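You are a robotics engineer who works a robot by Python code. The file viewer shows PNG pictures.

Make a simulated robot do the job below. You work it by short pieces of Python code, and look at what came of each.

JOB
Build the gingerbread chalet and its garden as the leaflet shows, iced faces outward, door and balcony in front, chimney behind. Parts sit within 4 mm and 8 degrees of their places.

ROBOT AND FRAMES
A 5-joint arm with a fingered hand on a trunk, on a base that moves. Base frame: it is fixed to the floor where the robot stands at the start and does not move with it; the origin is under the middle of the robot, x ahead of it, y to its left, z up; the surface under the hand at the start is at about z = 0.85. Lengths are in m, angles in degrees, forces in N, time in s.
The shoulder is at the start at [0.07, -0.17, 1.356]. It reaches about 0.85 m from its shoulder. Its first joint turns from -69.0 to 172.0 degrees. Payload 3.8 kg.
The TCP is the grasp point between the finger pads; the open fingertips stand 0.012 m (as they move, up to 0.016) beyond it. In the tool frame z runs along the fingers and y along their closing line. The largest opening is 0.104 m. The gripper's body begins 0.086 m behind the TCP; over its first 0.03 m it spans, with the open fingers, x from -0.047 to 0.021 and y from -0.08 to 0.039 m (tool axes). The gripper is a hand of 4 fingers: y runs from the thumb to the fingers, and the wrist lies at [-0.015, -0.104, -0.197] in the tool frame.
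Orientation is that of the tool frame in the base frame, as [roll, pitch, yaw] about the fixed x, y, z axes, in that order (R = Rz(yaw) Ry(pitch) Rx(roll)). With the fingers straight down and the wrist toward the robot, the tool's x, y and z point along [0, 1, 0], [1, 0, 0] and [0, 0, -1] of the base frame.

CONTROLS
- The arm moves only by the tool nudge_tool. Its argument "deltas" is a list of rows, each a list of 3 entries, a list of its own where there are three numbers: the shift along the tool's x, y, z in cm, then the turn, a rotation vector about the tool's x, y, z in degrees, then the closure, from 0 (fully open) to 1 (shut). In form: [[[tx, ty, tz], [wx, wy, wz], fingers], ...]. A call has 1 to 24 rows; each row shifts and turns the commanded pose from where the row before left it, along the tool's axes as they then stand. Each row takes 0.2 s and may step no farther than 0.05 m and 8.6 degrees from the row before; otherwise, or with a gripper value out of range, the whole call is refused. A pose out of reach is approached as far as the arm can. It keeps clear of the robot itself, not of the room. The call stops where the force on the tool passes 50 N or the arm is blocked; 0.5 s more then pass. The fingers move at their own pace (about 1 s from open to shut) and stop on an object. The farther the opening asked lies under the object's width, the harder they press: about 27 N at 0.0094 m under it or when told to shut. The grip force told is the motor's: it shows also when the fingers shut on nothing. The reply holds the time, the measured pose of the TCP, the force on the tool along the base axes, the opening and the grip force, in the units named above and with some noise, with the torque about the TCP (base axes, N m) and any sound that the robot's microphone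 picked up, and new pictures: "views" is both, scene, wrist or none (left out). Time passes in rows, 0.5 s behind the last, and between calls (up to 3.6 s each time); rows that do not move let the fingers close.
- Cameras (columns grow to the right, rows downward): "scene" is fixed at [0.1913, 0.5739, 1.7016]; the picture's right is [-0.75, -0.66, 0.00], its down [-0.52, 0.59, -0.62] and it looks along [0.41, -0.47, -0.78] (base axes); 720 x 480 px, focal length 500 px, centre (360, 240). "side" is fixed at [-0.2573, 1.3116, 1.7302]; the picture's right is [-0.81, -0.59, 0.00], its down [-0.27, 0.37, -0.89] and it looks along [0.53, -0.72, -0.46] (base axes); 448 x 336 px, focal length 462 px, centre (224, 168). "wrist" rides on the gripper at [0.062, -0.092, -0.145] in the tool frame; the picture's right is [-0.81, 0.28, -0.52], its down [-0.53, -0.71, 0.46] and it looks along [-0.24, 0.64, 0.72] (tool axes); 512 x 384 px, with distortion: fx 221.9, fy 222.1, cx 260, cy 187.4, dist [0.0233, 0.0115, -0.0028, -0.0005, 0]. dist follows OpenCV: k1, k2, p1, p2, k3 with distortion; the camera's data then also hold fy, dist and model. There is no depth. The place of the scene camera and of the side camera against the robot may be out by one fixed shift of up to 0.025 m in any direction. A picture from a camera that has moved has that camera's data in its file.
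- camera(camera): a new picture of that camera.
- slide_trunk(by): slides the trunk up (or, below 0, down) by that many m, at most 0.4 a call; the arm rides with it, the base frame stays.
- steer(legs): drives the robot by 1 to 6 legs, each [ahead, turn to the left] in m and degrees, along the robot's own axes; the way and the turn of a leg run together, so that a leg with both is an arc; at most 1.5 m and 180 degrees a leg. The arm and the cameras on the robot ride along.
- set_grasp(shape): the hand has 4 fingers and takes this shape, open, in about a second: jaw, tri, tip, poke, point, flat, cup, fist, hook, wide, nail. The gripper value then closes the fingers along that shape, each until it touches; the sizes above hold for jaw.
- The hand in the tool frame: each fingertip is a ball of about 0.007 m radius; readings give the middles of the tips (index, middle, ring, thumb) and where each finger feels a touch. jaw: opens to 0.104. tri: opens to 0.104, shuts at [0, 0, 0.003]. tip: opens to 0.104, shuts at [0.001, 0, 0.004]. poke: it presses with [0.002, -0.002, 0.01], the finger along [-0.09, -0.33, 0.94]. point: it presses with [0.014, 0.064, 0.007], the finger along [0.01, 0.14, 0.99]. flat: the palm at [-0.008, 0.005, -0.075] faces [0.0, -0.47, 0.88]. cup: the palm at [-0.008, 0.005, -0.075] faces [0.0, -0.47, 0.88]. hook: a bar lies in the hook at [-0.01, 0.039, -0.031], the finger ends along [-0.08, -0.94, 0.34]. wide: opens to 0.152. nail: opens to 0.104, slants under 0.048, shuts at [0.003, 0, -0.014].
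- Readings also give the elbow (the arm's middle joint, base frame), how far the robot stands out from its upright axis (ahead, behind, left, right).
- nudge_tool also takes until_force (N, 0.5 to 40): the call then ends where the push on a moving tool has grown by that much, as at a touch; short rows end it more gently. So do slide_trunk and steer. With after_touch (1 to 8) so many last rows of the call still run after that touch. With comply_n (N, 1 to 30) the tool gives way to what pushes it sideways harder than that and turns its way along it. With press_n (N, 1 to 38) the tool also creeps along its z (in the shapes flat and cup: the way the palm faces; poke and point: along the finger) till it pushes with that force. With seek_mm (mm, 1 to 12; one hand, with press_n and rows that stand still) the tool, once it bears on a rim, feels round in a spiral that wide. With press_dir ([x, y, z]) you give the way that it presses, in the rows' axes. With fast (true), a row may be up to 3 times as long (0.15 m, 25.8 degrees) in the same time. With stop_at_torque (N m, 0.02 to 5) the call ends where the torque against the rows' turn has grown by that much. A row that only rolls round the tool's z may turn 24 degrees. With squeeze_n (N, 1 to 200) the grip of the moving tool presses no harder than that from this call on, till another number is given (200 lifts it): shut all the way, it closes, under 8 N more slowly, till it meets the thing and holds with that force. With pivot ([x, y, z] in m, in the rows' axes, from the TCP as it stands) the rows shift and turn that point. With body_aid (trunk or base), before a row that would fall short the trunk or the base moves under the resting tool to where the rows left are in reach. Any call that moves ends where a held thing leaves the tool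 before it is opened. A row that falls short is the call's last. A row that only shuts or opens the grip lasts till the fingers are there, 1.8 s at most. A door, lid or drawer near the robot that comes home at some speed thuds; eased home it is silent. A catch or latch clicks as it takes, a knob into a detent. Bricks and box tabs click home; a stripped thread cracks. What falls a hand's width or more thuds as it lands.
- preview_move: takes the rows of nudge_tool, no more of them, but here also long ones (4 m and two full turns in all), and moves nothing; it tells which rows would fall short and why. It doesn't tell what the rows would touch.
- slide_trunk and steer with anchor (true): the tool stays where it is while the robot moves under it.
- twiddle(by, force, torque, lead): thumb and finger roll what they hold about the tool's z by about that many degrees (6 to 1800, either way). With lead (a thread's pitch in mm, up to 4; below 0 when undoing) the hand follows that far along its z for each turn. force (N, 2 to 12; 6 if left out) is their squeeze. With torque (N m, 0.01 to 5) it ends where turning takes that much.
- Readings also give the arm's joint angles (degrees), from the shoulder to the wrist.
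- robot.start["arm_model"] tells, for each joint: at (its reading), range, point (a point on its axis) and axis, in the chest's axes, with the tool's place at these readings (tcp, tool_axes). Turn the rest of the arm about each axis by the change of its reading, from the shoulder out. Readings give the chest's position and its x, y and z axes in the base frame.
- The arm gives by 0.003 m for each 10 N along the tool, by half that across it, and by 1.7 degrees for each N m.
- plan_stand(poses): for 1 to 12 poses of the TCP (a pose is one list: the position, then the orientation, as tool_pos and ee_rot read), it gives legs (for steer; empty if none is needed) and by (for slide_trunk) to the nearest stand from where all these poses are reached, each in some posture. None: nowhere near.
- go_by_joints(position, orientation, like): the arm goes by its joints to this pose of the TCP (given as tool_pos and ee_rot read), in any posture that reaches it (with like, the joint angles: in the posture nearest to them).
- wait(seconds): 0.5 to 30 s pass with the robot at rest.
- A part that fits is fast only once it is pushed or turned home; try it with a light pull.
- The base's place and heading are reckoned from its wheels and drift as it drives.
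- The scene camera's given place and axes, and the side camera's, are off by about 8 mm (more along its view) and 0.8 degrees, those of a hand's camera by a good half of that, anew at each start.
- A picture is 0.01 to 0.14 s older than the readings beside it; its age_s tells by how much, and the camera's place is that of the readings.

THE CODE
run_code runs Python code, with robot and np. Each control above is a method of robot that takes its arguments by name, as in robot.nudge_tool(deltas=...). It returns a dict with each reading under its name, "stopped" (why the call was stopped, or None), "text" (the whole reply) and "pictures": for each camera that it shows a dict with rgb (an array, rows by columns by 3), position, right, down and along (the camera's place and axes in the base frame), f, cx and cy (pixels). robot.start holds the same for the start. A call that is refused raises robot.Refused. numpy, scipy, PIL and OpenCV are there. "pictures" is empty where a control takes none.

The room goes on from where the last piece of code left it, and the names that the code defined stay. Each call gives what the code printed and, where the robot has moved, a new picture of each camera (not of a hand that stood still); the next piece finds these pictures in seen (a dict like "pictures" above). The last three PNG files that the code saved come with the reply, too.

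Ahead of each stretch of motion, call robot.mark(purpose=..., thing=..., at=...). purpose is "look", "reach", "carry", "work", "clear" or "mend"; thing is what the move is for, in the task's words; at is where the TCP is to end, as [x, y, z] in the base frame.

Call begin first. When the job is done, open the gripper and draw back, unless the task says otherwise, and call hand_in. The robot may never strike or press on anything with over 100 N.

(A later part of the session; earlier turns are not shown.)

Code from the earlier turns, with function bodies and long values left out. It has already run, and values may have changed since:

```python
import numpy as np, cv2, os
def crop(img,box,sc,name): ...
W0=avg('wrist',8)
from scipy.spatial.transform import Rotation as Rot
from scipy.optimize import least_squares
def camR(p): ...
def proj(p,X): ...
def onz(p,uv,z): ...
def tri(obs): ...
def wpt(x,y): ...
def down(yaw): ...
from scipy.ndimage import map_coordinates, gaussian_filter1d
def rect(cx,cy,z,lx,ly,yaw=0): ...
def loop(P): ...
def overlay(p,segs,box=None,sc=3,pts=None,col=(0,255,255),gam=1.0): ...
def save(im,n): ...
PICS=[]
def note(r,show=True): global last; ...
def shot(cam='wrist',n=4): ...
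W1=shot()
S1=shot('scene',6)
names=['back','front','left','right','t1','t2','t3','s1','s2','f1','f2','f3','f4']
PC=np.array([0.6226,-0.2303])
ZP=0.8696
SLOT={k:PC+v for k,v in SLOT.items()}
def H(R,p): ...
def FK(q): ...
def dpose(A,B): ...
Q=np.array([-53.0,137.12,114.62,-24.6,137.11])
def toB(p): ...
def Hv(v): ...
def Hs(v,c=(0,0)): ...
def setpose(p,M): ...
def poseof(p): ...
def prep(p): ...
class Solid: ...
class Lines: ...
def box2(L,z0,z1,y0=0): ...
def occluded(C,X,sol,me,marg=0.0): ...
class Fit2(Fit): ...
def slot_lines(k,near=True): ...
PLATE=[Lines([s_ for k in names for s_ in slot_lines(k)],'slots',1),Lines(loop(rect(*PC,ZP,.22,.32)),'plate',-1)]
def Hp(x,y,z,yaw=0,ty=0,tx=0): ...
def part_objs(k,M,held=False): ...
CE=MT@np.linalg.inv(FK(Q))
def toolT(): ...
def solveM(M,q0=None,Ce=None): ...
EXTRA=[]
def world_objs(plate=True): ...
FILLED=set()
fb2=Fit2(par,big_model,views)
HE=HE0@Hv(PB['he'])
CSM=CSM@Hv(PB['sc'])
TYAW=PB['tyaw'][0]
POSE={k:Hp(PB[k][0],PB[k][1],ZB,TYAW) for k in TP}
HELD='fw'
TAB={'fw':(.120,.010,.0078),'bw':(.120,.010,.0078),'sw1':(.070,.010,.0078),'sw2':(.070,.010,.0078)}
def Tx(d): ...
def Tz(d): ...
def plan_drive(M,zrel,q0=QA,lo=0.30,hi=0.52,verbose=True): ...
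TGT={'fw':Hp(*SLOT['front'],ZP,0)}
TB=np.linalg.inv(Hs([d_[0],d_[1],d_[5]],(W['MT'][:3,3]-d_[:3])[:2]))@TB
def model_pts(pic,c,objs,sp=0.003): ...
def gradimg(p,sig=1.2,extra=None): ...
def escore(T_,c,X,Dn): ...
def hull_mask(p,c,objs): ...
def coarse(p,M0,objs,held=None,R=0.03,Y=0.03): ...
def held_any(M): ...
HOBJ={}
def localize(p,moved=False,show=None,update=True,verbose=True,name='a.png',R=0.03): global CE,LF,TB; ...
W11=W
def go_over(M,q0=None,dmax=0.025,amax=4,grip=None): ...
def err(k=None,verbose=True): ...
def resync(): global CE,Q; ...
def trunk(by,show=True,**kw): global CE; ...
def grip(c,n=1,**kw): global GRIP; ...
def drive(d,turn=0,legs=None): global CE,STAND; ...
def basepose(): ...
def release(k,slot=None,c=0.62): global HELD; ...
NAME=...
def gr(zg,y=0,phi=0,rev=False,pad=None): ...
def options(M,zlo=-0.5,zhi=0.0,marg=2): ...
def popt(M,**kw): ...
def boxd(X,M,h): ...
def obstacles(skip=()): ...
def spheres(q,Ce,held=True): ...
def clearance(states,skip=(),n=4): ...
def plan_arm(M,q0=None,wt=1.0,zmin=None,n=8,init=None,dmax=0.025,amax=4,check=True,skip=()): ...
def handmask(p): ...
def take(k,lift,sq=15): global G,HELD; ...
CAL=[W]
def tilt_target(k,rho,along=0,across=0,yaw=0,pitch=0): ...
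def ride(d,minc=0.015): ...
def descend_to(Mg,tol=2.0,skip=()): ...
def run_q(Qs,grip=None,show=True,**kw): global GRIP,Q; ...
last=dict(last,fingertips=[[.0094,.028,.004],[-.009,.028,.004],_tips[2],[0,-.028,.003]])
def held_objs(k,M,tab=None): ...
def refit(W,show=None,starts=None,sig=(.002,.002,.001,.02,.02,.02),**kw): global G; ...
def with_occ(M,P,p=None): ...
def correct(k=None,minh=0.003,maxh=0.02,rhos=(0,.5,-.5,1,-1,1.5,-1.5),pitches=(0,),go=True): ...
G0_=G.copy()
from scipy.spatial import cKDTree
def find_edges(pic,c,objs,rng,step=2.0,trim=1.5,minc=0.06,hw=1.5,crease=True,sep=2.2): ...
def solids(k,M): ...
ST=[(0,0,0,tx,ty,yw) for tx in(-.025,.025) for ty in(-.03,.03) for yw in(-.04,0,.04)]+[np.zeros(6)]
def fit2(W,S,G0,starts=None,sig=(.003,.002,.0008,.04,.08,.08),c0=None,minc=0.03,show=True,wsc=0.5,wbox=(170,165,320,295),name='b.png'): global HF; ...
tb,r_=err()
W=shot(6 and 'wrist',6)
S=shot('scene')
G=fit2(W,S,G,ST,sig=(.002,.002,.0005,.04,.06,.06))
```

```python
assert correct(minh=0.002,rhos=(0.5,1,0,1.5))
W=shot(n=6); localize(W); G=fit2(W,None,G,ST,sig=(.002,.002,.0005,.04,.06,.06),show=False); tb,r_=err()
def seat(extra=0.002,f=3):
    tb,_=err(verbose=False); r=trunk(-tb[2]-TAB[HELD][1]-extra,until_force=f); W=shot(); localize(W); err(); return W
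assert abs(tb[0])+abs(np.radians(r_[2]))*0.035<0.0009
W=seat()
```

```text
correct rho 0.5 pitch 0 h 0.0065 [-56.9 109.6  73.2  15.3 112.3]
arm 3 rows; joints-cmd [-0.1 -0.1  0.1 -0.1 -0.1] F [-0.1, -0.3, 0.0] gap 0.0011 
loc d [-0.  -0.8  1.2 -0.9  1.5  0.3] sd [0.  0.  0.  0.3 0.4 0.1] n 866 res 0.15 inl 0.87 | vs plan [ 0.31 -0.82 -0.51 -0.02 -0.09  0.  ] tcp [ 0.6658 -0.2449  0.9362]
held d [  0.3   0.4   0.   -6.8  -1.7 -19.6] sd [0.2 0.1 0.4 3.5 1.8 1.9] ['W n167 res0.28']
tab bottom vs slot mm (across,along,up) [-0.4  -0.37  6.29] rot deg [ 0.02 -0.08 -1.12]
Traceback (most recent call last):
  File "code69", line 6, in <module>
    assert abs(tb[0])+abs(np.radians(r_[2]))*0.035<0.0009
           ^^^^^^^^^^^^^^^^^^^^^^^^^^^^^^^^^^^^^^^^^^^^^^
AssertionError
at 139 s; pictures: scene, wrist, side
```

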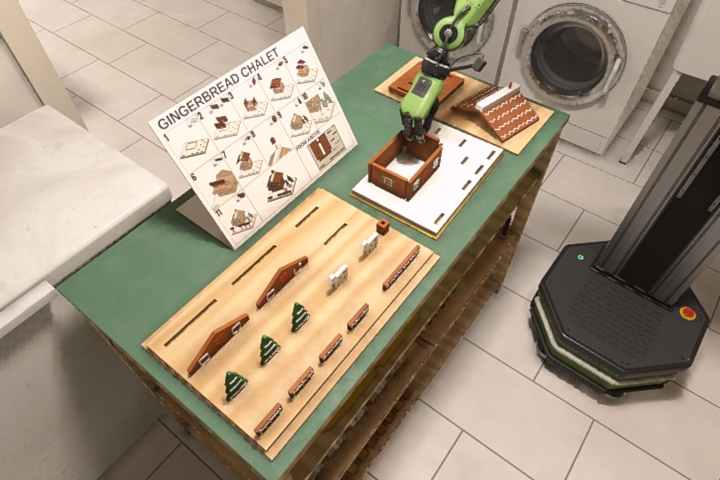

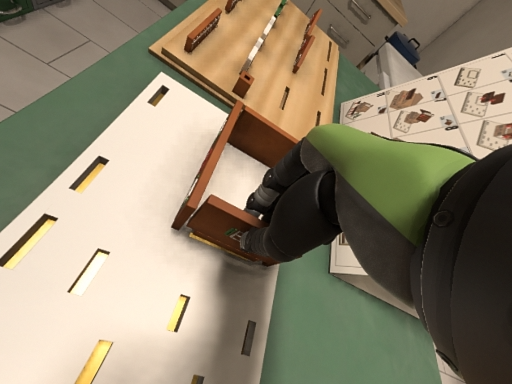

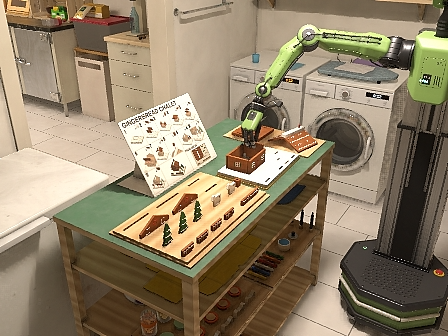

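```python
def seat(extra=0.002,f=3):
    tb,_=err(verbose=False); r=trunk(-tb[2]-TAB[HELD][1]-extra,until_force=f); W=shot(); localize(W); err(); return W
W=seat(f=2.5); S=shot('scene')
G2=fit2(W,S,G,ST,sig=(.002,.002,.002,.04,.06,.06))
```

```text
trunk -0.0202 F [-1.3, -0.1, 0.6] M [-0.01, -0.01, -0.01] gap 0.0016 up left 0.204 STOP after -0.0185: the force on the tool changed by as much as was asked; the c 
loc d [-0.4  0.6  0.2 -0.3  0.8 -0.5] sd [0.  0.  0.  0.3 0.4 0.1] n 877 res 0.15 inl 0.87 | vs plan [-0.49  0.66 -0.33  0.02  0.05  0.03] tcp [ 0.6653 -0.2443  0.9174]
tab bottom vs slot mm (across,along,up) [  0.29   0.17 -12.54] rot deg [ 0.07 -0.1  -1.09]
held d [  0.8  -2.3  -2.  -59.9  10.1 -18.8] sd [ 0.3  1.3  0.6 15.5  2.1  6.5] ['W n161 res0.24', 'S n21 res0.64']
at 141 s; pictures: scene, wrist, side, b.png
```

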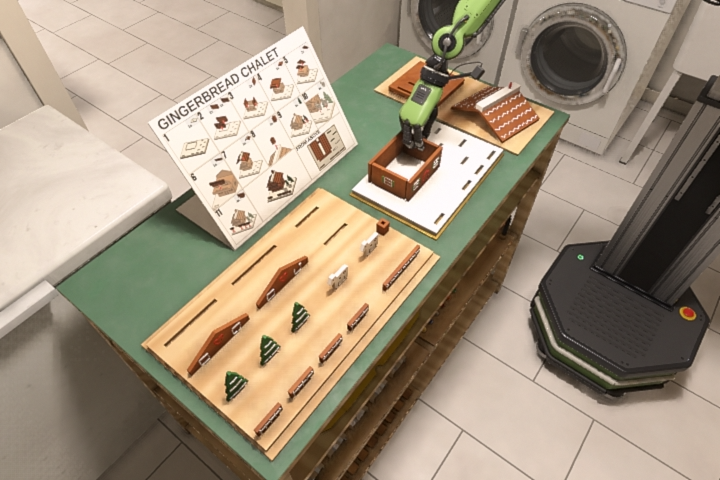

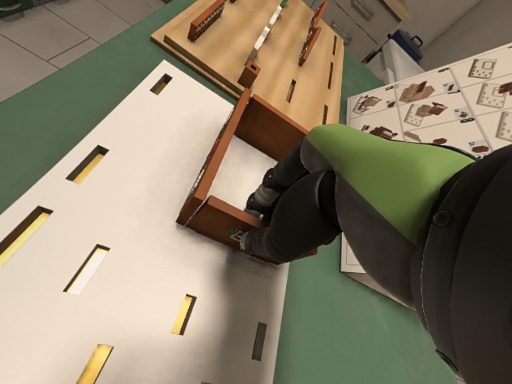

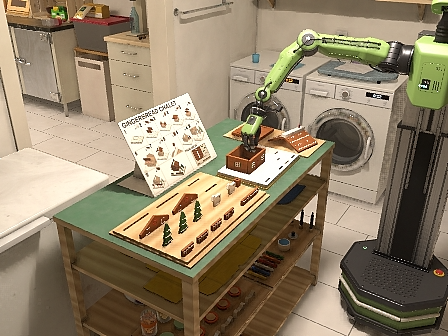

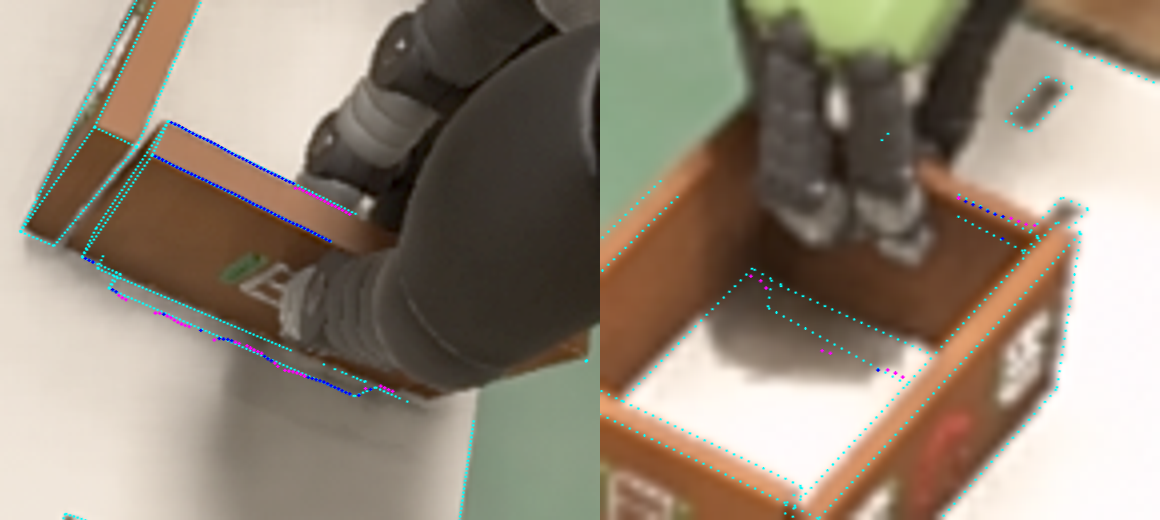

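```python
release('sw1','right'); trunk(0.11)
W=shot(); localize(W)
def seen_in(X,minpx=20):
    out=[]
    for i,p in enumerate(PICS):
        if 'MT' in p and p['cam']=='wrist':
            c=setpose(p,p['MT']@HE); cc=(X-c['position'])@camR(c).T
            if cc[:,2].min()<0.03 or np.abs(cc[:,:2]/cc[:,2:]).max()>1.5: continue
            uv=proj(c,X); ok=(uv[:,0]>0)&(uv[:,0]<512)&(uv[:,1]>0)&(uv[:,1]<384); prep(p)
            ok[ok]=~p['_mask'][uv[ok,1].astype(int),uv[ok,0].astype(int)]
            if ok.mean()>0.3: out.append((i,round(ok.mean(),2),round(cc[:,2].mean(),2)))
    return out
gx,gy=np.meshgrid(np.linspace(.73,.88,5),np.linspace(-.59,-.44,5)); print(seen_in(np.c_[gx.ravel(),gy.ravel(),np.full(25,.875)]))
gx,gy=np.meshgrid(np.linspace(.52,.68,5),np.linspace(-.58,-.44,5)); print(seen_in(np.c_[gx.ravel(),gy.ravel(),np.full(25,.89)]))
c=setpose(W11,W11['MT']@HE); cs=setpose(S1,CSM)
for nm,a,b in (('FL top',wpt(1002,1040),(375+720/12,50+680/12)),('BL top',wpt(1020,765),(375+175/12,50+435/12)),('BR',None,(375+545/12,50+135/12)),('FR',None,(375+1075/12,50+355/12))):
    if a: print(nm,tri([(c,a),(cs,b)]))
    print(nm,onz(cs,b,0.878))
crop(W11['rgb'],(305,230,425,384),6,'a.png')
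```

```text
grip 0.62 gap 0.0394 Fg 0.0 F [-0.04, -0.02, 0.36] M [0.01, -0.04, -0.02] touch None  
trunk 0.1100 F [-0.1, 0.0, -0.3] M [0.01, 0.01, -0.02] gap 0.0396 up left 0.094  
loc d [-0.1 -0.8  0.3 -0.6 -1.1 -0.7] sd [0.1 0.1 0.1 0.3 0.8 0.1] n 830 res 0.20 inl 0.83 | vs plan [-0.33 -0.13 -0.52 -0.06 -0.06 -0.03] tcp [ 0.665  -0.2444  1.0269]
[(13, np.float64(0.88), np.float64(0.4)), (19, np.float64(0.52), np.float64(0.64)), (20, np.float64(0.36), np.float64(0.59)), (21, np.float64(0.52), np.float64(0.64)), (22, np.float64(0.92), np.float64(0.46)), (56, np.float64(0.92), np.float64(0.4))]
[(17, np.float64(0.4), np.float64(0.31))]
FL top (array([ 0.7272, -0.4266,  0.881 ]), [1.132128222493043, 0.5365671868728231])
FL top [[ 0.729  -0.4323  0.878 ]]
BL top (array([ 0.8699, -0.4282,  0.888 ]), [0.3673059028563486, 0.25401910061684874])
BL top [[ 0.8769 -0.4403  0.878 ]]
BR [[ 0.8716 -0.5933  0.878 ]]
FR [[ 0.7238 -0.5849  0.878 ]]
at 144 s; pictures: scene, wrist, side, a.png
```

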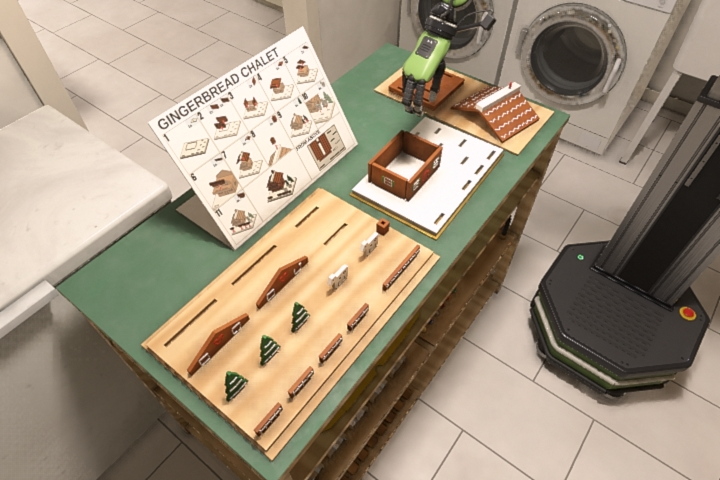

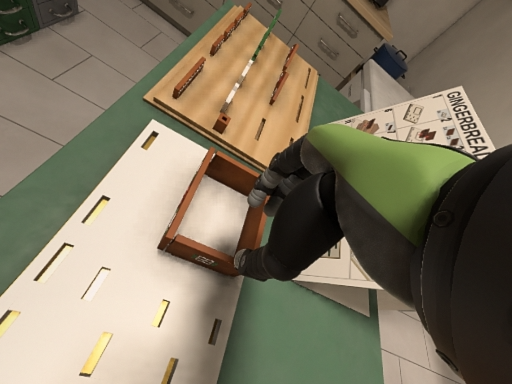

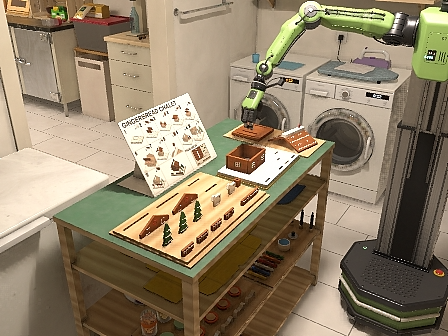

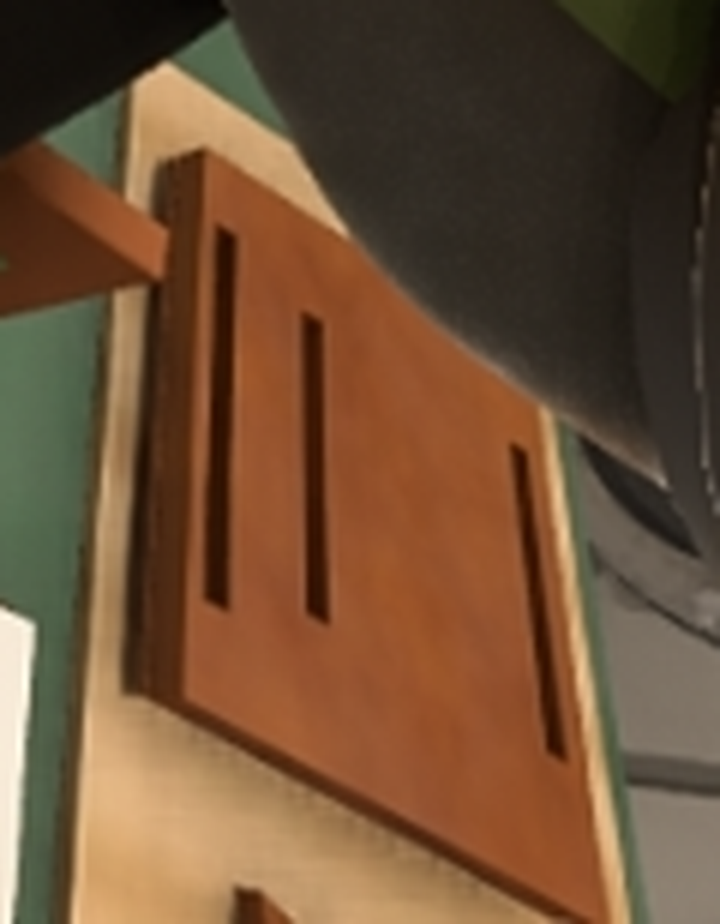

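```python
def xf(M,Pts): return np.asarray(Pts,float)@M[:3,:3].T+M[:3,3]
def deck_objs(M,D=None):
    D=DK if D is None else D
    x0,x1,w,th=D['dim']; o=[Solid(box2(w,0,th),x0,x1,M,name='deck')]
    sl=[s_ for x,l in zip(D['sx'],(D['sl'][0],D['sl'][1],D['sl'][1])) for s_ in loop(xf(M,rect(x,0,th,D['sl'][2],l)))]
    return o+[Lines(sl,'dslots')]
def roof_objs(M,D=None):
    D=RF if D is None else D
    L,hw,hz,t=D['dim']; bw,bz=D['bar']     # origin: under the ridge at eave-tip height; hw,hz: top surface half width and rise
    a=np.arctan2(hz,hw); n=np.array([np.sin(a),np.cos(a)])*t; o=[]
    for s_ in(1,-1):
        poly=[(s_*hw,0),(0,hz),(0,hz-t/np.cos(a)),(s_*(hw-n[0]),-n[1])]
        o.append(Solid(poly,-L/2,L/2,M,skip=(1,5,9,10),name='slab'))
    zc=hz-bw/2*np.tan(a); o.append(Solid(box2(bw,zc-0.004,hz+bz),-D['bl'][0]/2,D['bl'][0]/2,M,skip=(0,4,8,9),name='bar'))
    return o
def board_objs(b): return [Lines(loop(rect(b[0],b[1],b[2],b[3],b[4],np.degrees(b[5]))),'board')]
for p in (W0,W1):
    vn='W0' if p is W0 else 'W1'; p['MT']=poseof(fb2.views[vn][1](fb2.P))@np.linalg.inv(HE)
S1['cam']='scene'
def wview(p): return (p,(lambda P,c=setpose(p,p['MT']@HE):c),0.25)
views={str(i):wview(PICS[i]) for i in(13,22,56,19,21,17,0,1)}; views['S']=(S1,lambda P:setpose(S1,CSM@Hv(np.r_[0,0,0,P['sr'],0])),0.35)
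for i,p in enumerate(PICS):
    if p is CAL[2] or p is CAL[4]: views[str(i)]=wview(p)
cs=setpose(S1,CSM); rp=lambda x,y:(445+x/11,70+y/11)
e=onz(cs,[rp(630,797),rp(1038,535),rp(70,415)],0.861); print(e)
u=e[1]-e[0]; ctr=(e[1]+e[2])/2; print(np.linalg.norm(u),np.linalg.norm(e[2]-e[0]),np.degrees(np.arctan2(u[1],u[0])),ctr)
par={'dp':([.799,-.528,.866,np.radians(-91.7)],[.01,.01,.006,.03]),'dim':([-.096,.058,.146,.016],[.01,.0001,.01,.004]),'sx':([-.083,-.051,.051],.006),'sl':([.102,.082,.0094],[.005,.005,.001]),
 'rp':([ctr[0],ctr[1],.864,np.arctan2(u[1],u[0])],[.01,.01,.006,.05]),'rdim':([.14,.088,.044,.006],[.01,.01,.008,.002]),'bar':([.018,.012],.004),'bl':(.14,.01),'bd':([.69,-.512,.857,.44,.205,TYAW],[.01,.01,.004,.01,.01,.02]),'sr':([0,0],.001)}
def dr_model(P,vn): return deck_objs(Hp(*P['dp']),P)+roof_objs(Hp(*P['rp']),{'dim':P['rdim'],'bar':P['bar'],'bl':P['bl']})+board_objs(P['bd'])+([PLATE[1]] if vn=='S' else [])
fd=Fit2(par,dr_model,views); fd.measure(2)
save(np.hstack([fd.show('S',(370,45,560,165),5,False),fd.show('13',(300,234,430,384),4,False)]),'a.png'); print(list(views))
```

```text
[[ 0.5288 -0.4232  0.861 ]
 [ 0.4912 -0.5643  0.861 ]
 [ 0.7012 -0.4742  0.861 ]]
0.1460341631856538 0.1797744293722276 -104.91365431932202 [ 0.5962 -0.5193  0.861 ]
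['13', '22', '56', '19', '21', '17', '0', '1', 'S', '24', '30']
at 144 s; pictures: a.png
```

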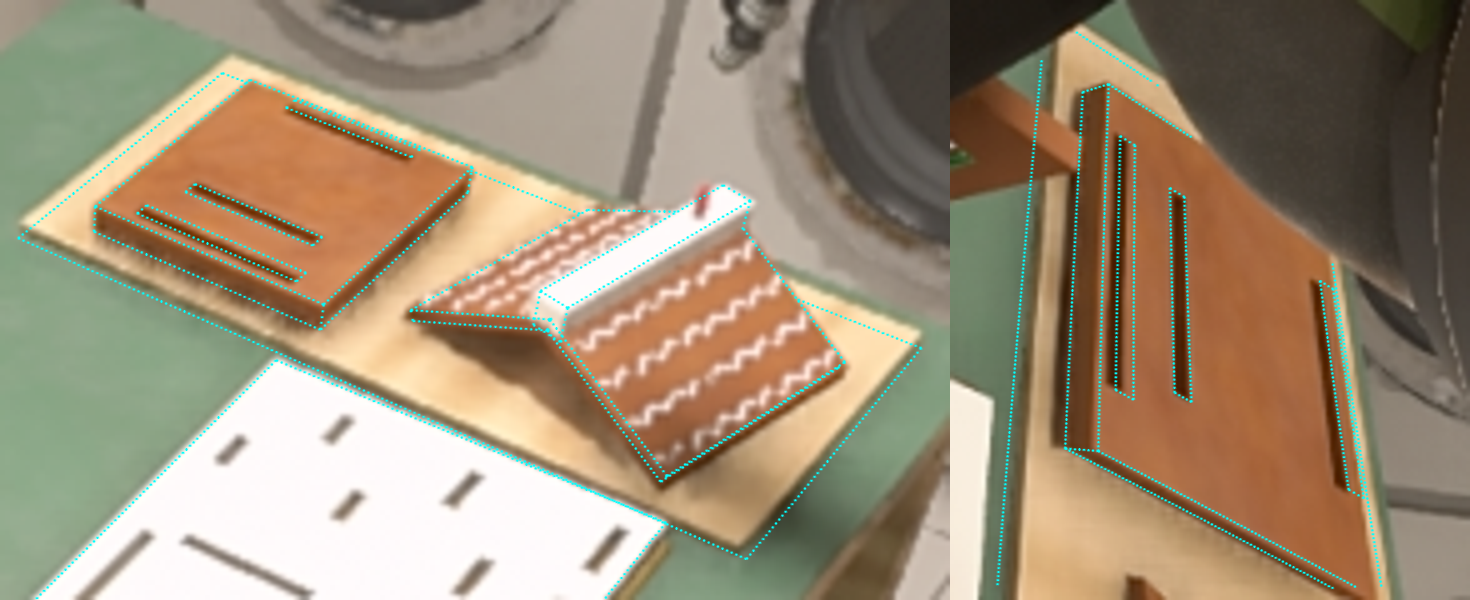

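```python
fd.P['bd']=np.array([.691,-.523,.858,.44,.21,TYAW]); fd.P['sx']=np.array([-.085,-.051,.048])
fd.run((3,),crease=False,sep=0); fd.run((2,1.2,1.0)); fd.report()
save(np.hstack([fd.show('S',(370,45,560,165),5,False),fd.show('13',(300,234,430,384),4,True),fd.show('24',(0,0,110,120),5,True)]),'a.png')
```

```text
dp [ 0.7986 -0.527   0.8669 -1.6126] +- [0.0001 0.0003 0.0002 0.0009]
dim [-0.0962  0.058   0.1482  0.0146] +- [0.0003 0.0001 0.0001 0.0001]
sx [-0.086  -0.0492  0.0539] +- [0.0003 0.0003 0.0003]
sl [0.1027 0.0827 0.0094] +- [0.0003 0.0004 0.0001]
rp [ 0.5956 -0.5151  0.8627 -1.8389] +- [0.0001 0.0002 0.0002 0.0014]
rdim [0.145  0.0877 0.0526 0.0039] +- [0.0004 0.0001 0.0003 0.0002]
bar [0.0214 0.0058] +- [0.0002 0.0003]
bl [0.1447] +- [0.0003]
bd [ 0.6957 -0.5236  0.8571  0.4394  0.2094 -0.037 ] +- [0.0001 0.0001 0.0001 0.0002 0.0002 0.0006]
sr [-0.0003 -0.0003] +- [0.0001 0.0001]
{'13': (443, 0.27), '22': (264, 0.17), '56': (454, 0.14), '19': (88, 0.38), '21': (90, 0.31), '17': (258, 0.17), '0': (276, 0.17), '1': (240, 0.12), 'S': (582, 0.29), '24': (160, 0.11), '30': (88, 0.3)}
at 144 s; pictures: none, as the robot has not moved
```

```python
save(np.hstack([fd.show('S',(370,45,560,165),5,False),fd.show('13',(300,234,430,384),4,True),fd.show('24',(0,0,110,120),5,True)]),'d.png')
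for r in (robot.preview_move(deltas=[[[0,0,0],[0,0,0],0.0]]),): print(r['text'])
```

```text
every row is in reach
fingertips at the last pose, as now bent (base frame): [[0.689, -0.2, 1.021], [0.707, -0.2, 1.021], [0.722, -0.231, 1.082], [0.695, -0.254, 1.025]]
at 144 s; pictures: scene, wrist, side
```

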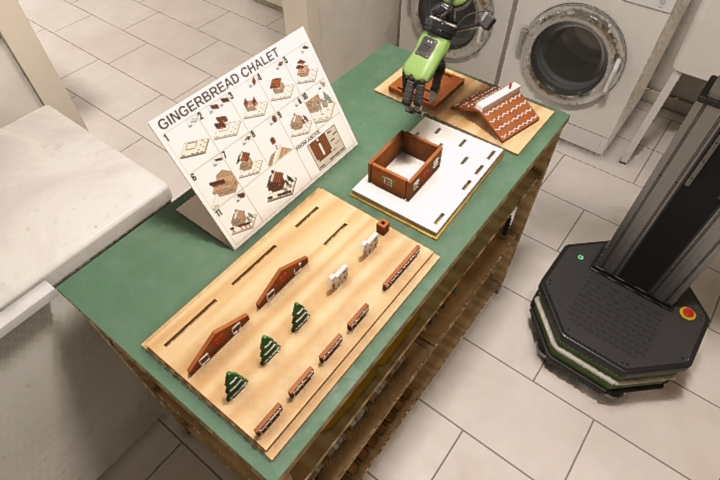

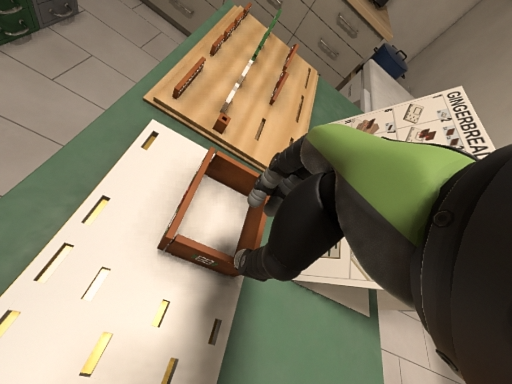

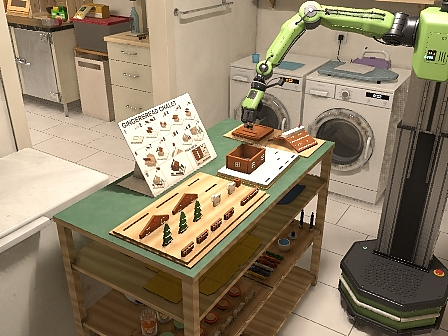

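```python
save(np.hstack([fd.show('S',(370,45,560,165),4,False),fd.show('56',(330,264,450,384),4,True),fd.show('24',(0,0,110,120),4,True)]),'a.png')
```

```text
at 144 s; pictures: a.png
```

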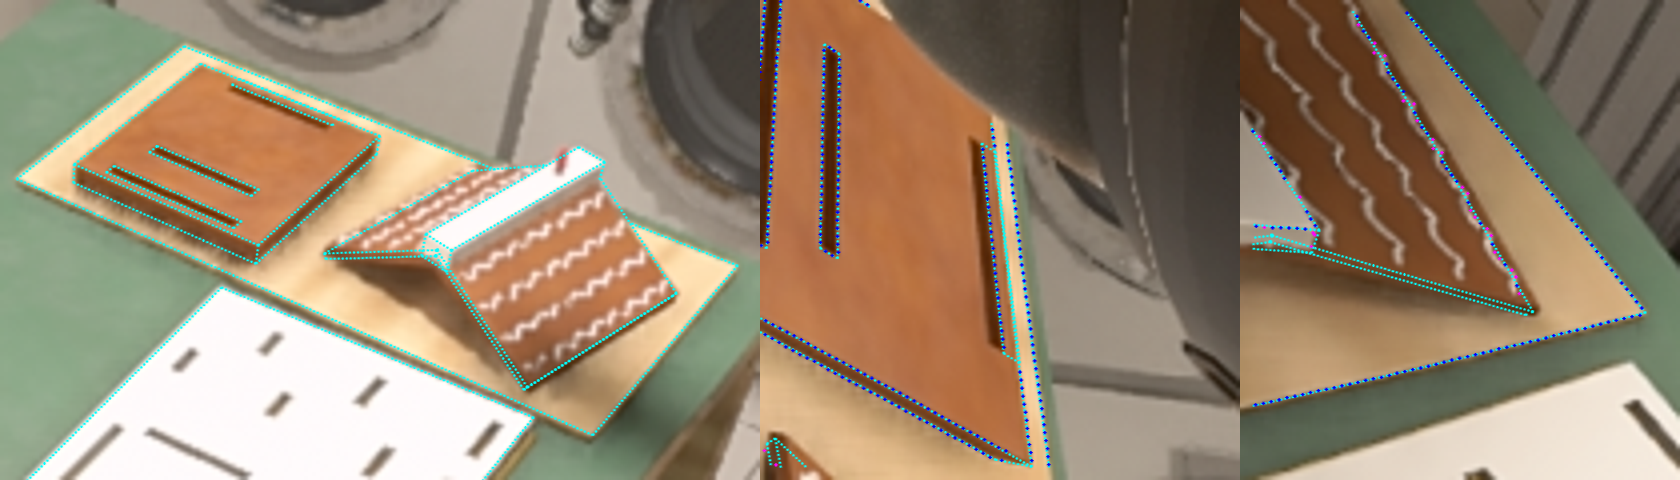

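```python
fd.P['sx'][2]=0.0445; fd.run((1.5,1.0)); fd.report(['dp','dim','sx','sl'])
P_=fd.P; x0=(P_['sx'][1]+P_['sx'][2])/2
DK={'dim':np.array([P_['dim'][0]-x0,P_['dim'][1]-x0,P_['dim'][2],P_['dim'][3]]),'sx':P_['sx']-x0,'sl':P_['sl'].copy()}; print(DK)
RF={'dim':P_['rdim'].copy(),'bar':P_['bar'].copy(),'bl':P_['bl'].copy()}
HOBJ['deck']=deck_objs; HOBJ['roof']=roof_objs
POSE['deck']=Hp(*P_['dp'])@Tx(x0); POSE['roof']=Hp(*P_['rp']); EXTRA[:]=board_objs(P_['bd'])
def world_objs(plate=True):
    o=[s_ for k in POSE if k!=HELD for s_ in solids(k,POSE[k])]
    used=[k for k in names if k not in FILLED]
    o+=[Lines([s_ for k in used for s_ in slot_lines(k)],'slots',1)] if used else []
    return o+[PLATE[1]]+EXTRA
HC=(SLOT['front']+SLOT['back'])/2; ZW=ZP+0.0598
TGT['deck']=Hp(*HC,ZW,0)
GD=H(down(180),[-0.020,0,-0.005])   # tool pose in the floor's frame (closing line across the width)
print('pick'); popt(POSE['deck']@GD,zlo=-0.48,zhi=-0.2); print('place'); popt(TGT['deck']@GD,zlo=-0.45,zhi=-0.25)
```

```text
dp [ 0.7986 -0.5268  0.8669 -1.6126] +- [0.0001 0.0003 0.0002 0.0009]
dim [-0.096   0.058   0.1482  0.0146] +- [0.0003 0.0001 0.0001 0.0001]
sx [-0.0857 -0.0489  0.0448] +- [0.0003 0.0002 0.0003]
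sl [0.1027 0.0828 0.0094] +- [0.0003 0.0003 0.0001]
{'13': (497, 0.26), '22': (265, 0.16), '56': (510, 0.15), '19': (87, 0.35), '21': (90, 0.33), '17': (254, 0.17), '0': (276, 0.17), '1': (240, 0.11), 'S': (596, 0.28), '24': (160, 0.11), '30': (88, 0.3)}
{'dim': array([-0.0939,  0.0601,  0.1482,  0.0146]), 'sx': array([-0.0837, -0.0469,  0.0469]), 'sl': array([0.1027, 0.0828, 0.0094])}
pick
 yrel -0.729
  x -0.306 z -0.224 marg 20 drive 0.503 [125. 127.  43. -84. -49.]
  x -0.302 z -0.349 marg 16 drive 0.499 [131. 131.  29. -66. -56.]
  x -0.302 z -0.202 marg 21 drive 0.498 [123. 126.  45. -87. -48.]
  x -0.295 z -0.377 marg 16 drive 0.492 [132. 131.  25. -62. -57.]
  x -0.289 z -0.395 marg 15 drive 0.485 [133. 132.  23. -59. -58.]
  x -0.265 z -0.442 marg 13 drive 0.461 [135. 133.  15. -50. -59.]
  x -0.254 z -0.458 marg 10 drive 0.450 [135. 133.  12. -46. -59.]
  x -0.244 z -0.471 marg 7 drive 0.440 [136. 133.   9. -43. -60.]
  x 0.416 z -0.471 marg 5 drive -0.219 [ 46.  47.   7. -41.  58.]
  x 0.423 z -0.463 marg 7 drive -0.226 [ 46.  47.   9. -43.  58.]
  x 0.445 z -0.430 marg 14 drive -0.249 [ 46.  47.  16. -51.  57.]
  x 0.458 z -0.405 marg 18 drive -0.261 [ 47.  48.  20. -56.  57.]
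  x 0.465 z -0.389 marg 21 drive -0.268 [ 48.  48.  23. -59.  56.]
  x 0.466 z -0.386 marg 21 drive -0.269 [ 48.  48.  23. -59.  56.]
  x 0.484 z -0.301 marg 32 drive -0.287 [ 52.  50.  34. -72.  52.]
  x 0.484 z -0.257 marg 36 drive -0.287 [ 54.  52.  39. -79.  50.]
place
 yrel -0.556
  x -0.243 z -0.427 marg 8 drive 0.755 [ 125.  139.   10. -103. -142.]
  x 0.351 z -0.447 marg 13 drive 0.161 [-53.  89.  82.   9.  86.]
  x 0.363 z -0.438 marg 13 drive 0.149 [-53.  91.  82.   9.  88.]
  x 0.388 z -0.419 marg 13 drive 0.124 [-53.  95.  82.  10.  93.]
  x 0.422 z -0.391 marg 13 drive 0.090 [-53. 101.  81.  11.  99.]
  x 0.422 z -0.391 marg 13 drive 0.090 [-53. 101.  81.  11.  99.]
  x 0.445 z -0.370 marg 14 drive 0.067 [-52. 105.  79.  12. 103.]
  x 0.468 z -0.348 marg 14 drive 0.044 [-52. 109.  77.  14. 107.]
  x 0.492 z -0.324 marg 14 drive 0.020 [-52. 113.  75.  17. 111.]
  x 0.516 z -0.297 marg 14 drive -0.003 [-52. 117.  72.  20. 115.]
  x 0.540 z -0.266 marg 14 drive -0.028 [-52. 121.  68.  24. 119.]
at 144 s; pictures: none, as the robot has not moved
```

```python
Mg=POSE['deck']@GD
robot.mark(purpose='reach',thing=NAME['deck'],at=toB(Mg[:3,3]))
r=note(robot.set_grasp(shape='wide'),False); GRIP=0.0; print(r['fingertips'],r['finger_gap'])
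Ww=shot(); Dw=shot('side'); Sw=shot('scene')
cs=setpose(Sw,CSM); u=proj(cs,toolT()[:3,3])[0].astype(int)
a=overlay(Ww,[],(180,100,380,384),2.5,gam=0.6); b=overlay(Dw,[],(225,70,305,141),10,gam=0.7)
save(np.hstack([a,b]),'a.png')
```

```text
[[0.0055, 0.0811, -0.0143], [-0.0114, 0.079, -0.0099], [-0.0269, 0.0752, -0.0122], [-0.0002, -0.0826, -0.0127]] 0.148
at 145 s; pictures: scene, wrist, side, a.png
```

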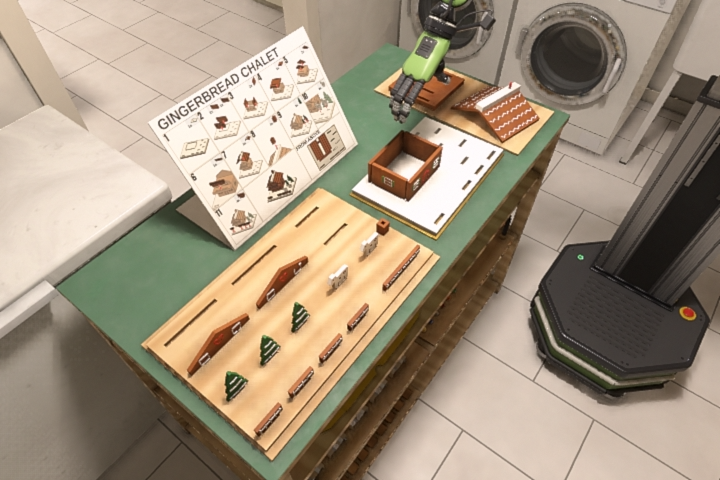

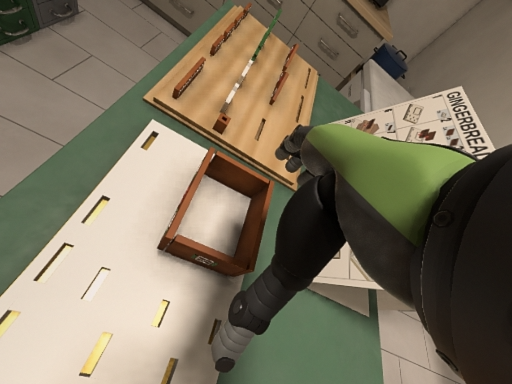

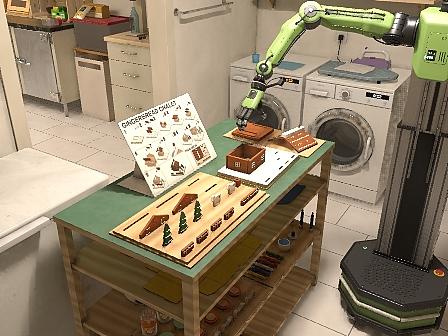

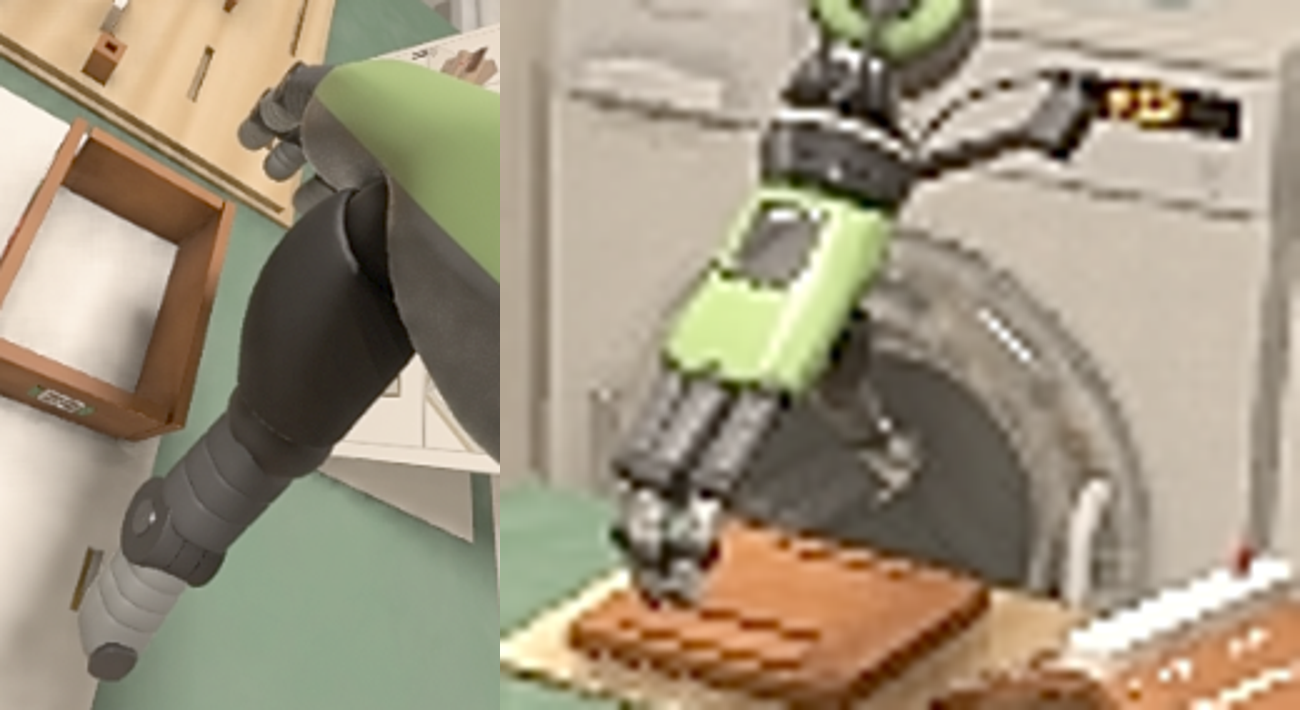

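```python
GD=H(down(180),[-0.020,0,-0.005]); Mg=POSE['deck']@GD
d,qp=plan_drive(Mg,-0.405,q0=np.array([47,48,20,-56,57.]),lo=0.43,hi=0.48)
W=ride(d); print(last['fingertips'],last['finger_gap'])
```

```text
drive -0.261 q [ 47.  48.  20. -56.  57.] zrel -0.405 xrel 0.458 yrel -0.729
clear: [('sw1', 0.096, 4), ('bw', 0.098, 0), ('sw2', 0.106, 0), ('roof', 0.109, 12)]
drove [-0.262  0.   ] -0.3  
coarse [872.9918  -0.0015   0.006    0.    ] of 1481
loc d [-0.2  6.4  0.   0.1  1.5  4.5] sd [0.1 0.1 0.1 0.3 0.4 0.1] n 1237 res 0.16 inl 0.92 | vs plan [-0.66  6.11 -1.12 -0.02  0.09  0.29] tcp [ 0.652  -0.5023  1.0264]
base [ 0.049 -0.92   1.394 87.021]
[[0.0059, 0.0813, -0.0144], [-0.011, 0.0833, -0.013], [-0.027, 0.0828, -0.0169], [0.0002, -0.0835, -0.0151]] 0.152
at 147 s; pictures: scene, wrist, side
```

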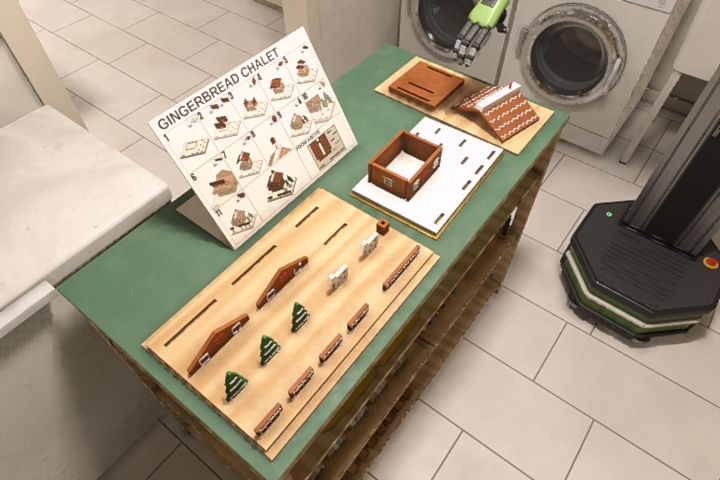

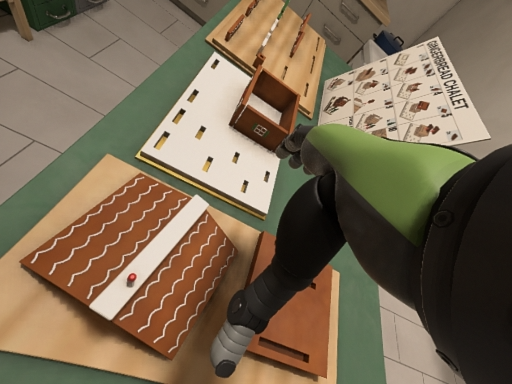

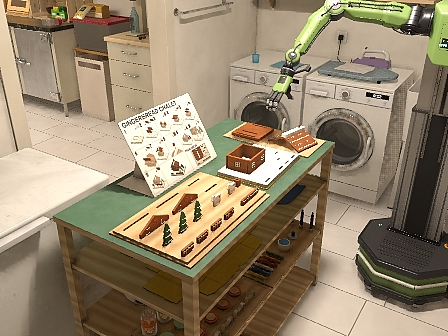

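```python
def recal(apply=False):
    global HE,CE,TB,G
    Ps=[];seen_=set()
    for p in PICS:
        if 'stand' in p and p['cam']=='wrist' and 'tool' in p:
            key=(p['stand'],tuple(np.round(p['MT'][:3,3]/0.01).astype(int)),tuple(np.round(p['MT'][:3,1]*10).astype(int)))
            if key not in seen_: seen_.add(key); Ps.append(p)
    st=sorted({p['stand'] for p in Ps}); base={s_:[p['MT']@np.linalg.inv(p['tool']) for p in Ps if p['stand']==s_][0] for s_ in st}
    base={s_:Hp(M[0,3],M[1,3],0,np.arctan2(M[1,0],M[0,0])) for s_,M in base.items()}
    def f(x):
        r=[]
        for p in Ps:
            i=st.index(p['stand']); M=Tz(x[6])@Hs(x[7+3*i:10+3*i],(0.6,0))@base[p['stand']]@p['tool']@Hv(x[:6]); d=dpose_(M,p['MT']); r.append(d/np.array([5e-4]*3+[1.5e-3]*3))
        return np.concatenate(r+[x[:7]/0.003])
    r=least_squares(f,np.zeros(7+3*len(st)),x_scale=1e-3,loss='soft_l1'); sd=np.sqrt(np.diag(np.linalg.inv(r.jac.T@r.jac)))
    print(len(Ps),'dHE',(r.x[:7]*1000).round(2),'sd',(sd[:7]*1000).round(2),'rms',np.std(r.fun).round(2))
    if apply:
        D=Hv(r.x[:6]); Di=np.linalg.inv(D); HE=D@HE
        for p in PICS:
            if 'MT' in p: p['MT']=p['MT']@Di
        M=toolT()@Di; CE=M@np.linalg.inv(FK(Q)); TB[2,3]=r.x[6]; G=D@G
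def dpose_(A,B): return np.r_[B[:3,3]-A[:3,3],Rot.from_matrix(B[:3,:3]@A[:3,:3].T).as_rotvec()]
print(TB[2,3]); recal(True); localize(W)
Wroof=W
```

```text
0.00042069727962232745
39 dHE [-0.98  0.05 -1.78  0.25 -0.08 -2.4  -1.23] sd [0.32 0.2  0.92 0.34 0.33 1.25 0.93] rms 0.86
loc d [-1.  -0.  -0.1  0.3  1.5 -2.4] sd [0.1 0.1 0.1 0.3 0.4 0.1] n 1237 res 0.16 inl 0.92 | vs plan [ 0.01  0.    0.   -0.    0.    0.  ] tcp [ 0.651  -0.5024  1.0246]
at 147 s; pictures: none, as the robot has not moved
```

```python
GD=H(down(180),[-0.020,0.0,-0.007])@H(np.eye(3),[0,0.0005,0]); Mg=POSE['deck']@GD
Qs,dz=plan_arm(Mg,qp,wt=0.2,n=12,dmax=0.04,amax=7); assert plan_arm.c>0.02
run_q(Qs); W=shot(); localize(W); e=dpose(toolT(),Mg); print(e)
trunk(e[2]/1000+0.024); W=shot(); localize(W,show=(None,2)); print(dpose(toolT(),Mg)); print(xf(np.linalg.inv(POSE['deck'])@toolT(),last['fingertips']))
```

```text
target q [ 47.  48.  19. -54.  57.] zrel -0.411 dz -0.1193 rows 18
clear: [('roof', 0.038, 11), ('deck', 0.076, 12), ('table', 0.084, 11), ('sw1', 0.192, 0)]
arm 18 rows; joints-cmd [-0.1 -0.1 -0.   0.1  0.2] F [1.1, -0.7, -0.2] gap 0.152 
loc d [ 0.   0.1 -0.2  2.6 -1.2 -0.2] sd [0.1 0.1 0.1 1.  1.  0.5] n 631 res 0.21 inl 0.98 | vs plan [-0.66 -1.44  0.76  0.42 -0.18 -0.09] tcp [ 0.7994 -0.5062  0.9799]
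[   0.67    1.44 -120.04   -0.42    0.18    0.09]
trunk -0.0960 F [-0.3, 0.3, -0.1] M [0.02, 0.01, 0.01] gap 0.152 up left 0.191  
loc d [ 0.1 -0.1 -0.6  3.1 -0.9 -0.6] sd [0.  0.  0.  0.6 0.6 0.3] n 976 res 0.25 inl 0.86 | vs plan [ 0.78 -0.26  1.34  0.03 -0.12 -0.08] tcp [ 0.8002 -0.5065  0.8852]
[ -0.12   1.71 -25.34  -0.46   0.3    0.17]
[[-0.0238  0.0819  0.0332]
 [-0.007   0.0839  0.0317]
 [ 0.0091  0.0833  0.0354]
 [-0.0186 -0.0829  0.033 ]]
at 153 s; pictures: scene, wrist, side, a.png
```

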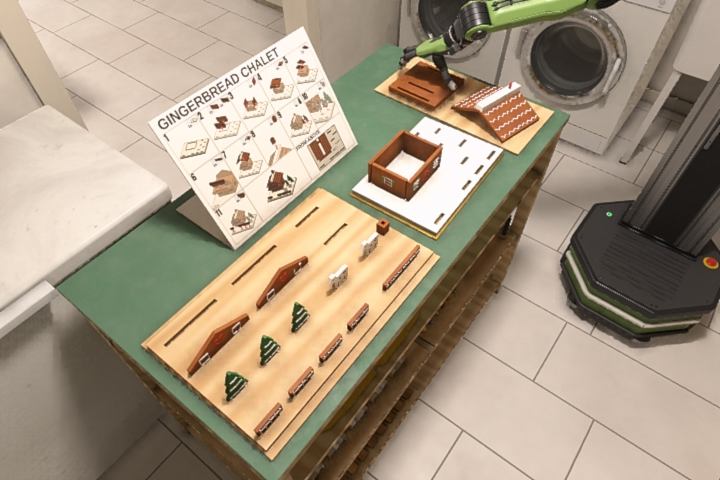

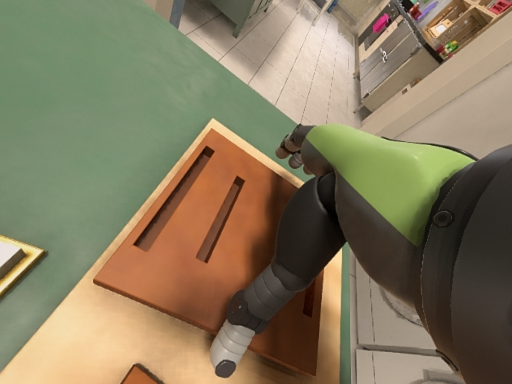

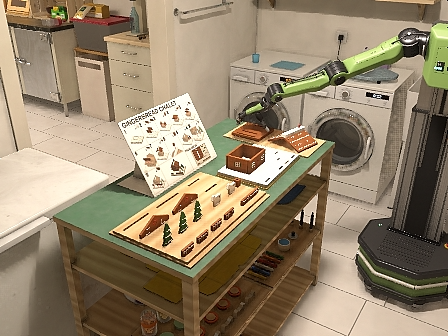

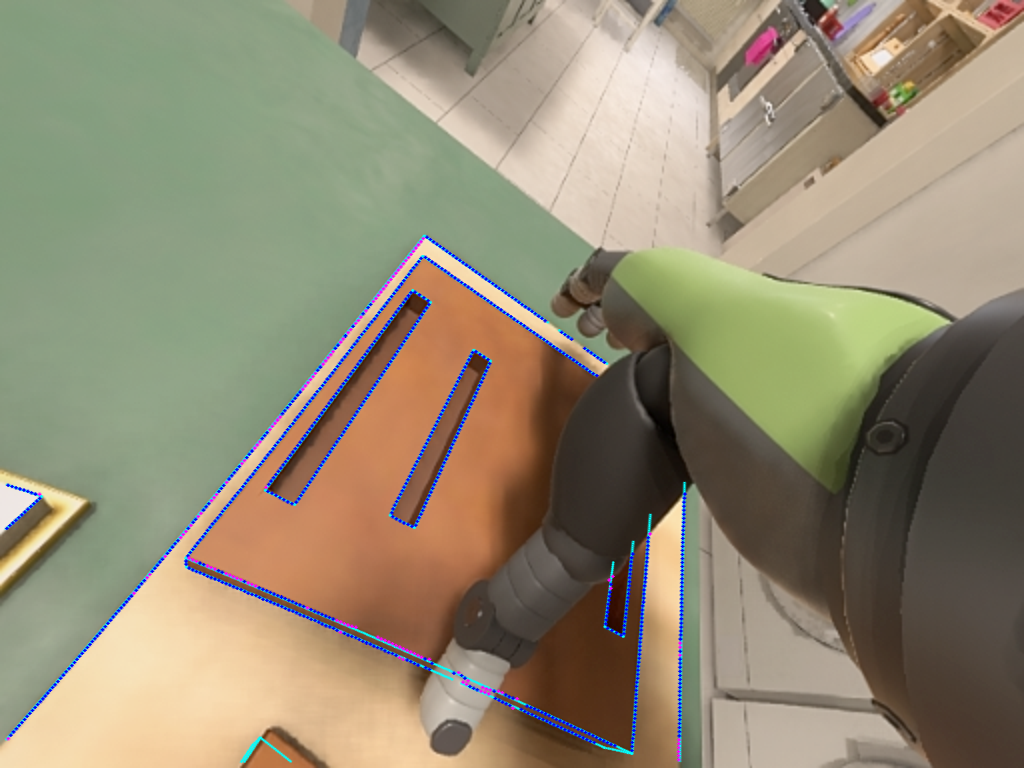

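```python
r=trunk(-0.0262,until_force=2.5); print(r.get('touch'))
W=shot(); localize(W); print(xf(np.linalg.inv(POSE['deck'])@toolT(),last['fingertips']))
```

```text
trunk -0.0262 F [0.5, 0.2, 0.1] M [-0.03, 0.13, -0.07] gap 0.152 up left 0.209 STOP after -0.0190: the force on the tool changed by as much as was asked; the c 
[None, None, None, [0.0009, -0.0758, -0.0132]]
loc d [-0.3  0.  -0.8  3.6 -0.3  0. ] sd [0.  0.  0.  0.5 0.5 0.3] n 983 res 0.21 inl 0.80 | vs plan [-0.09 -0.39  0.71 -0.06  0.36 -0.03] tcp [ 0.8001 -0.5069  0.8669]
[[-0.0234  0.082   0.0144]
 [-0.0065  0.0839  0.0129]
 [ 0.0095  0.0833  0.0167]
 [-0.0183 -0.0829  0.0153]]
at 155 s; pictures: scene, wrist, side
```

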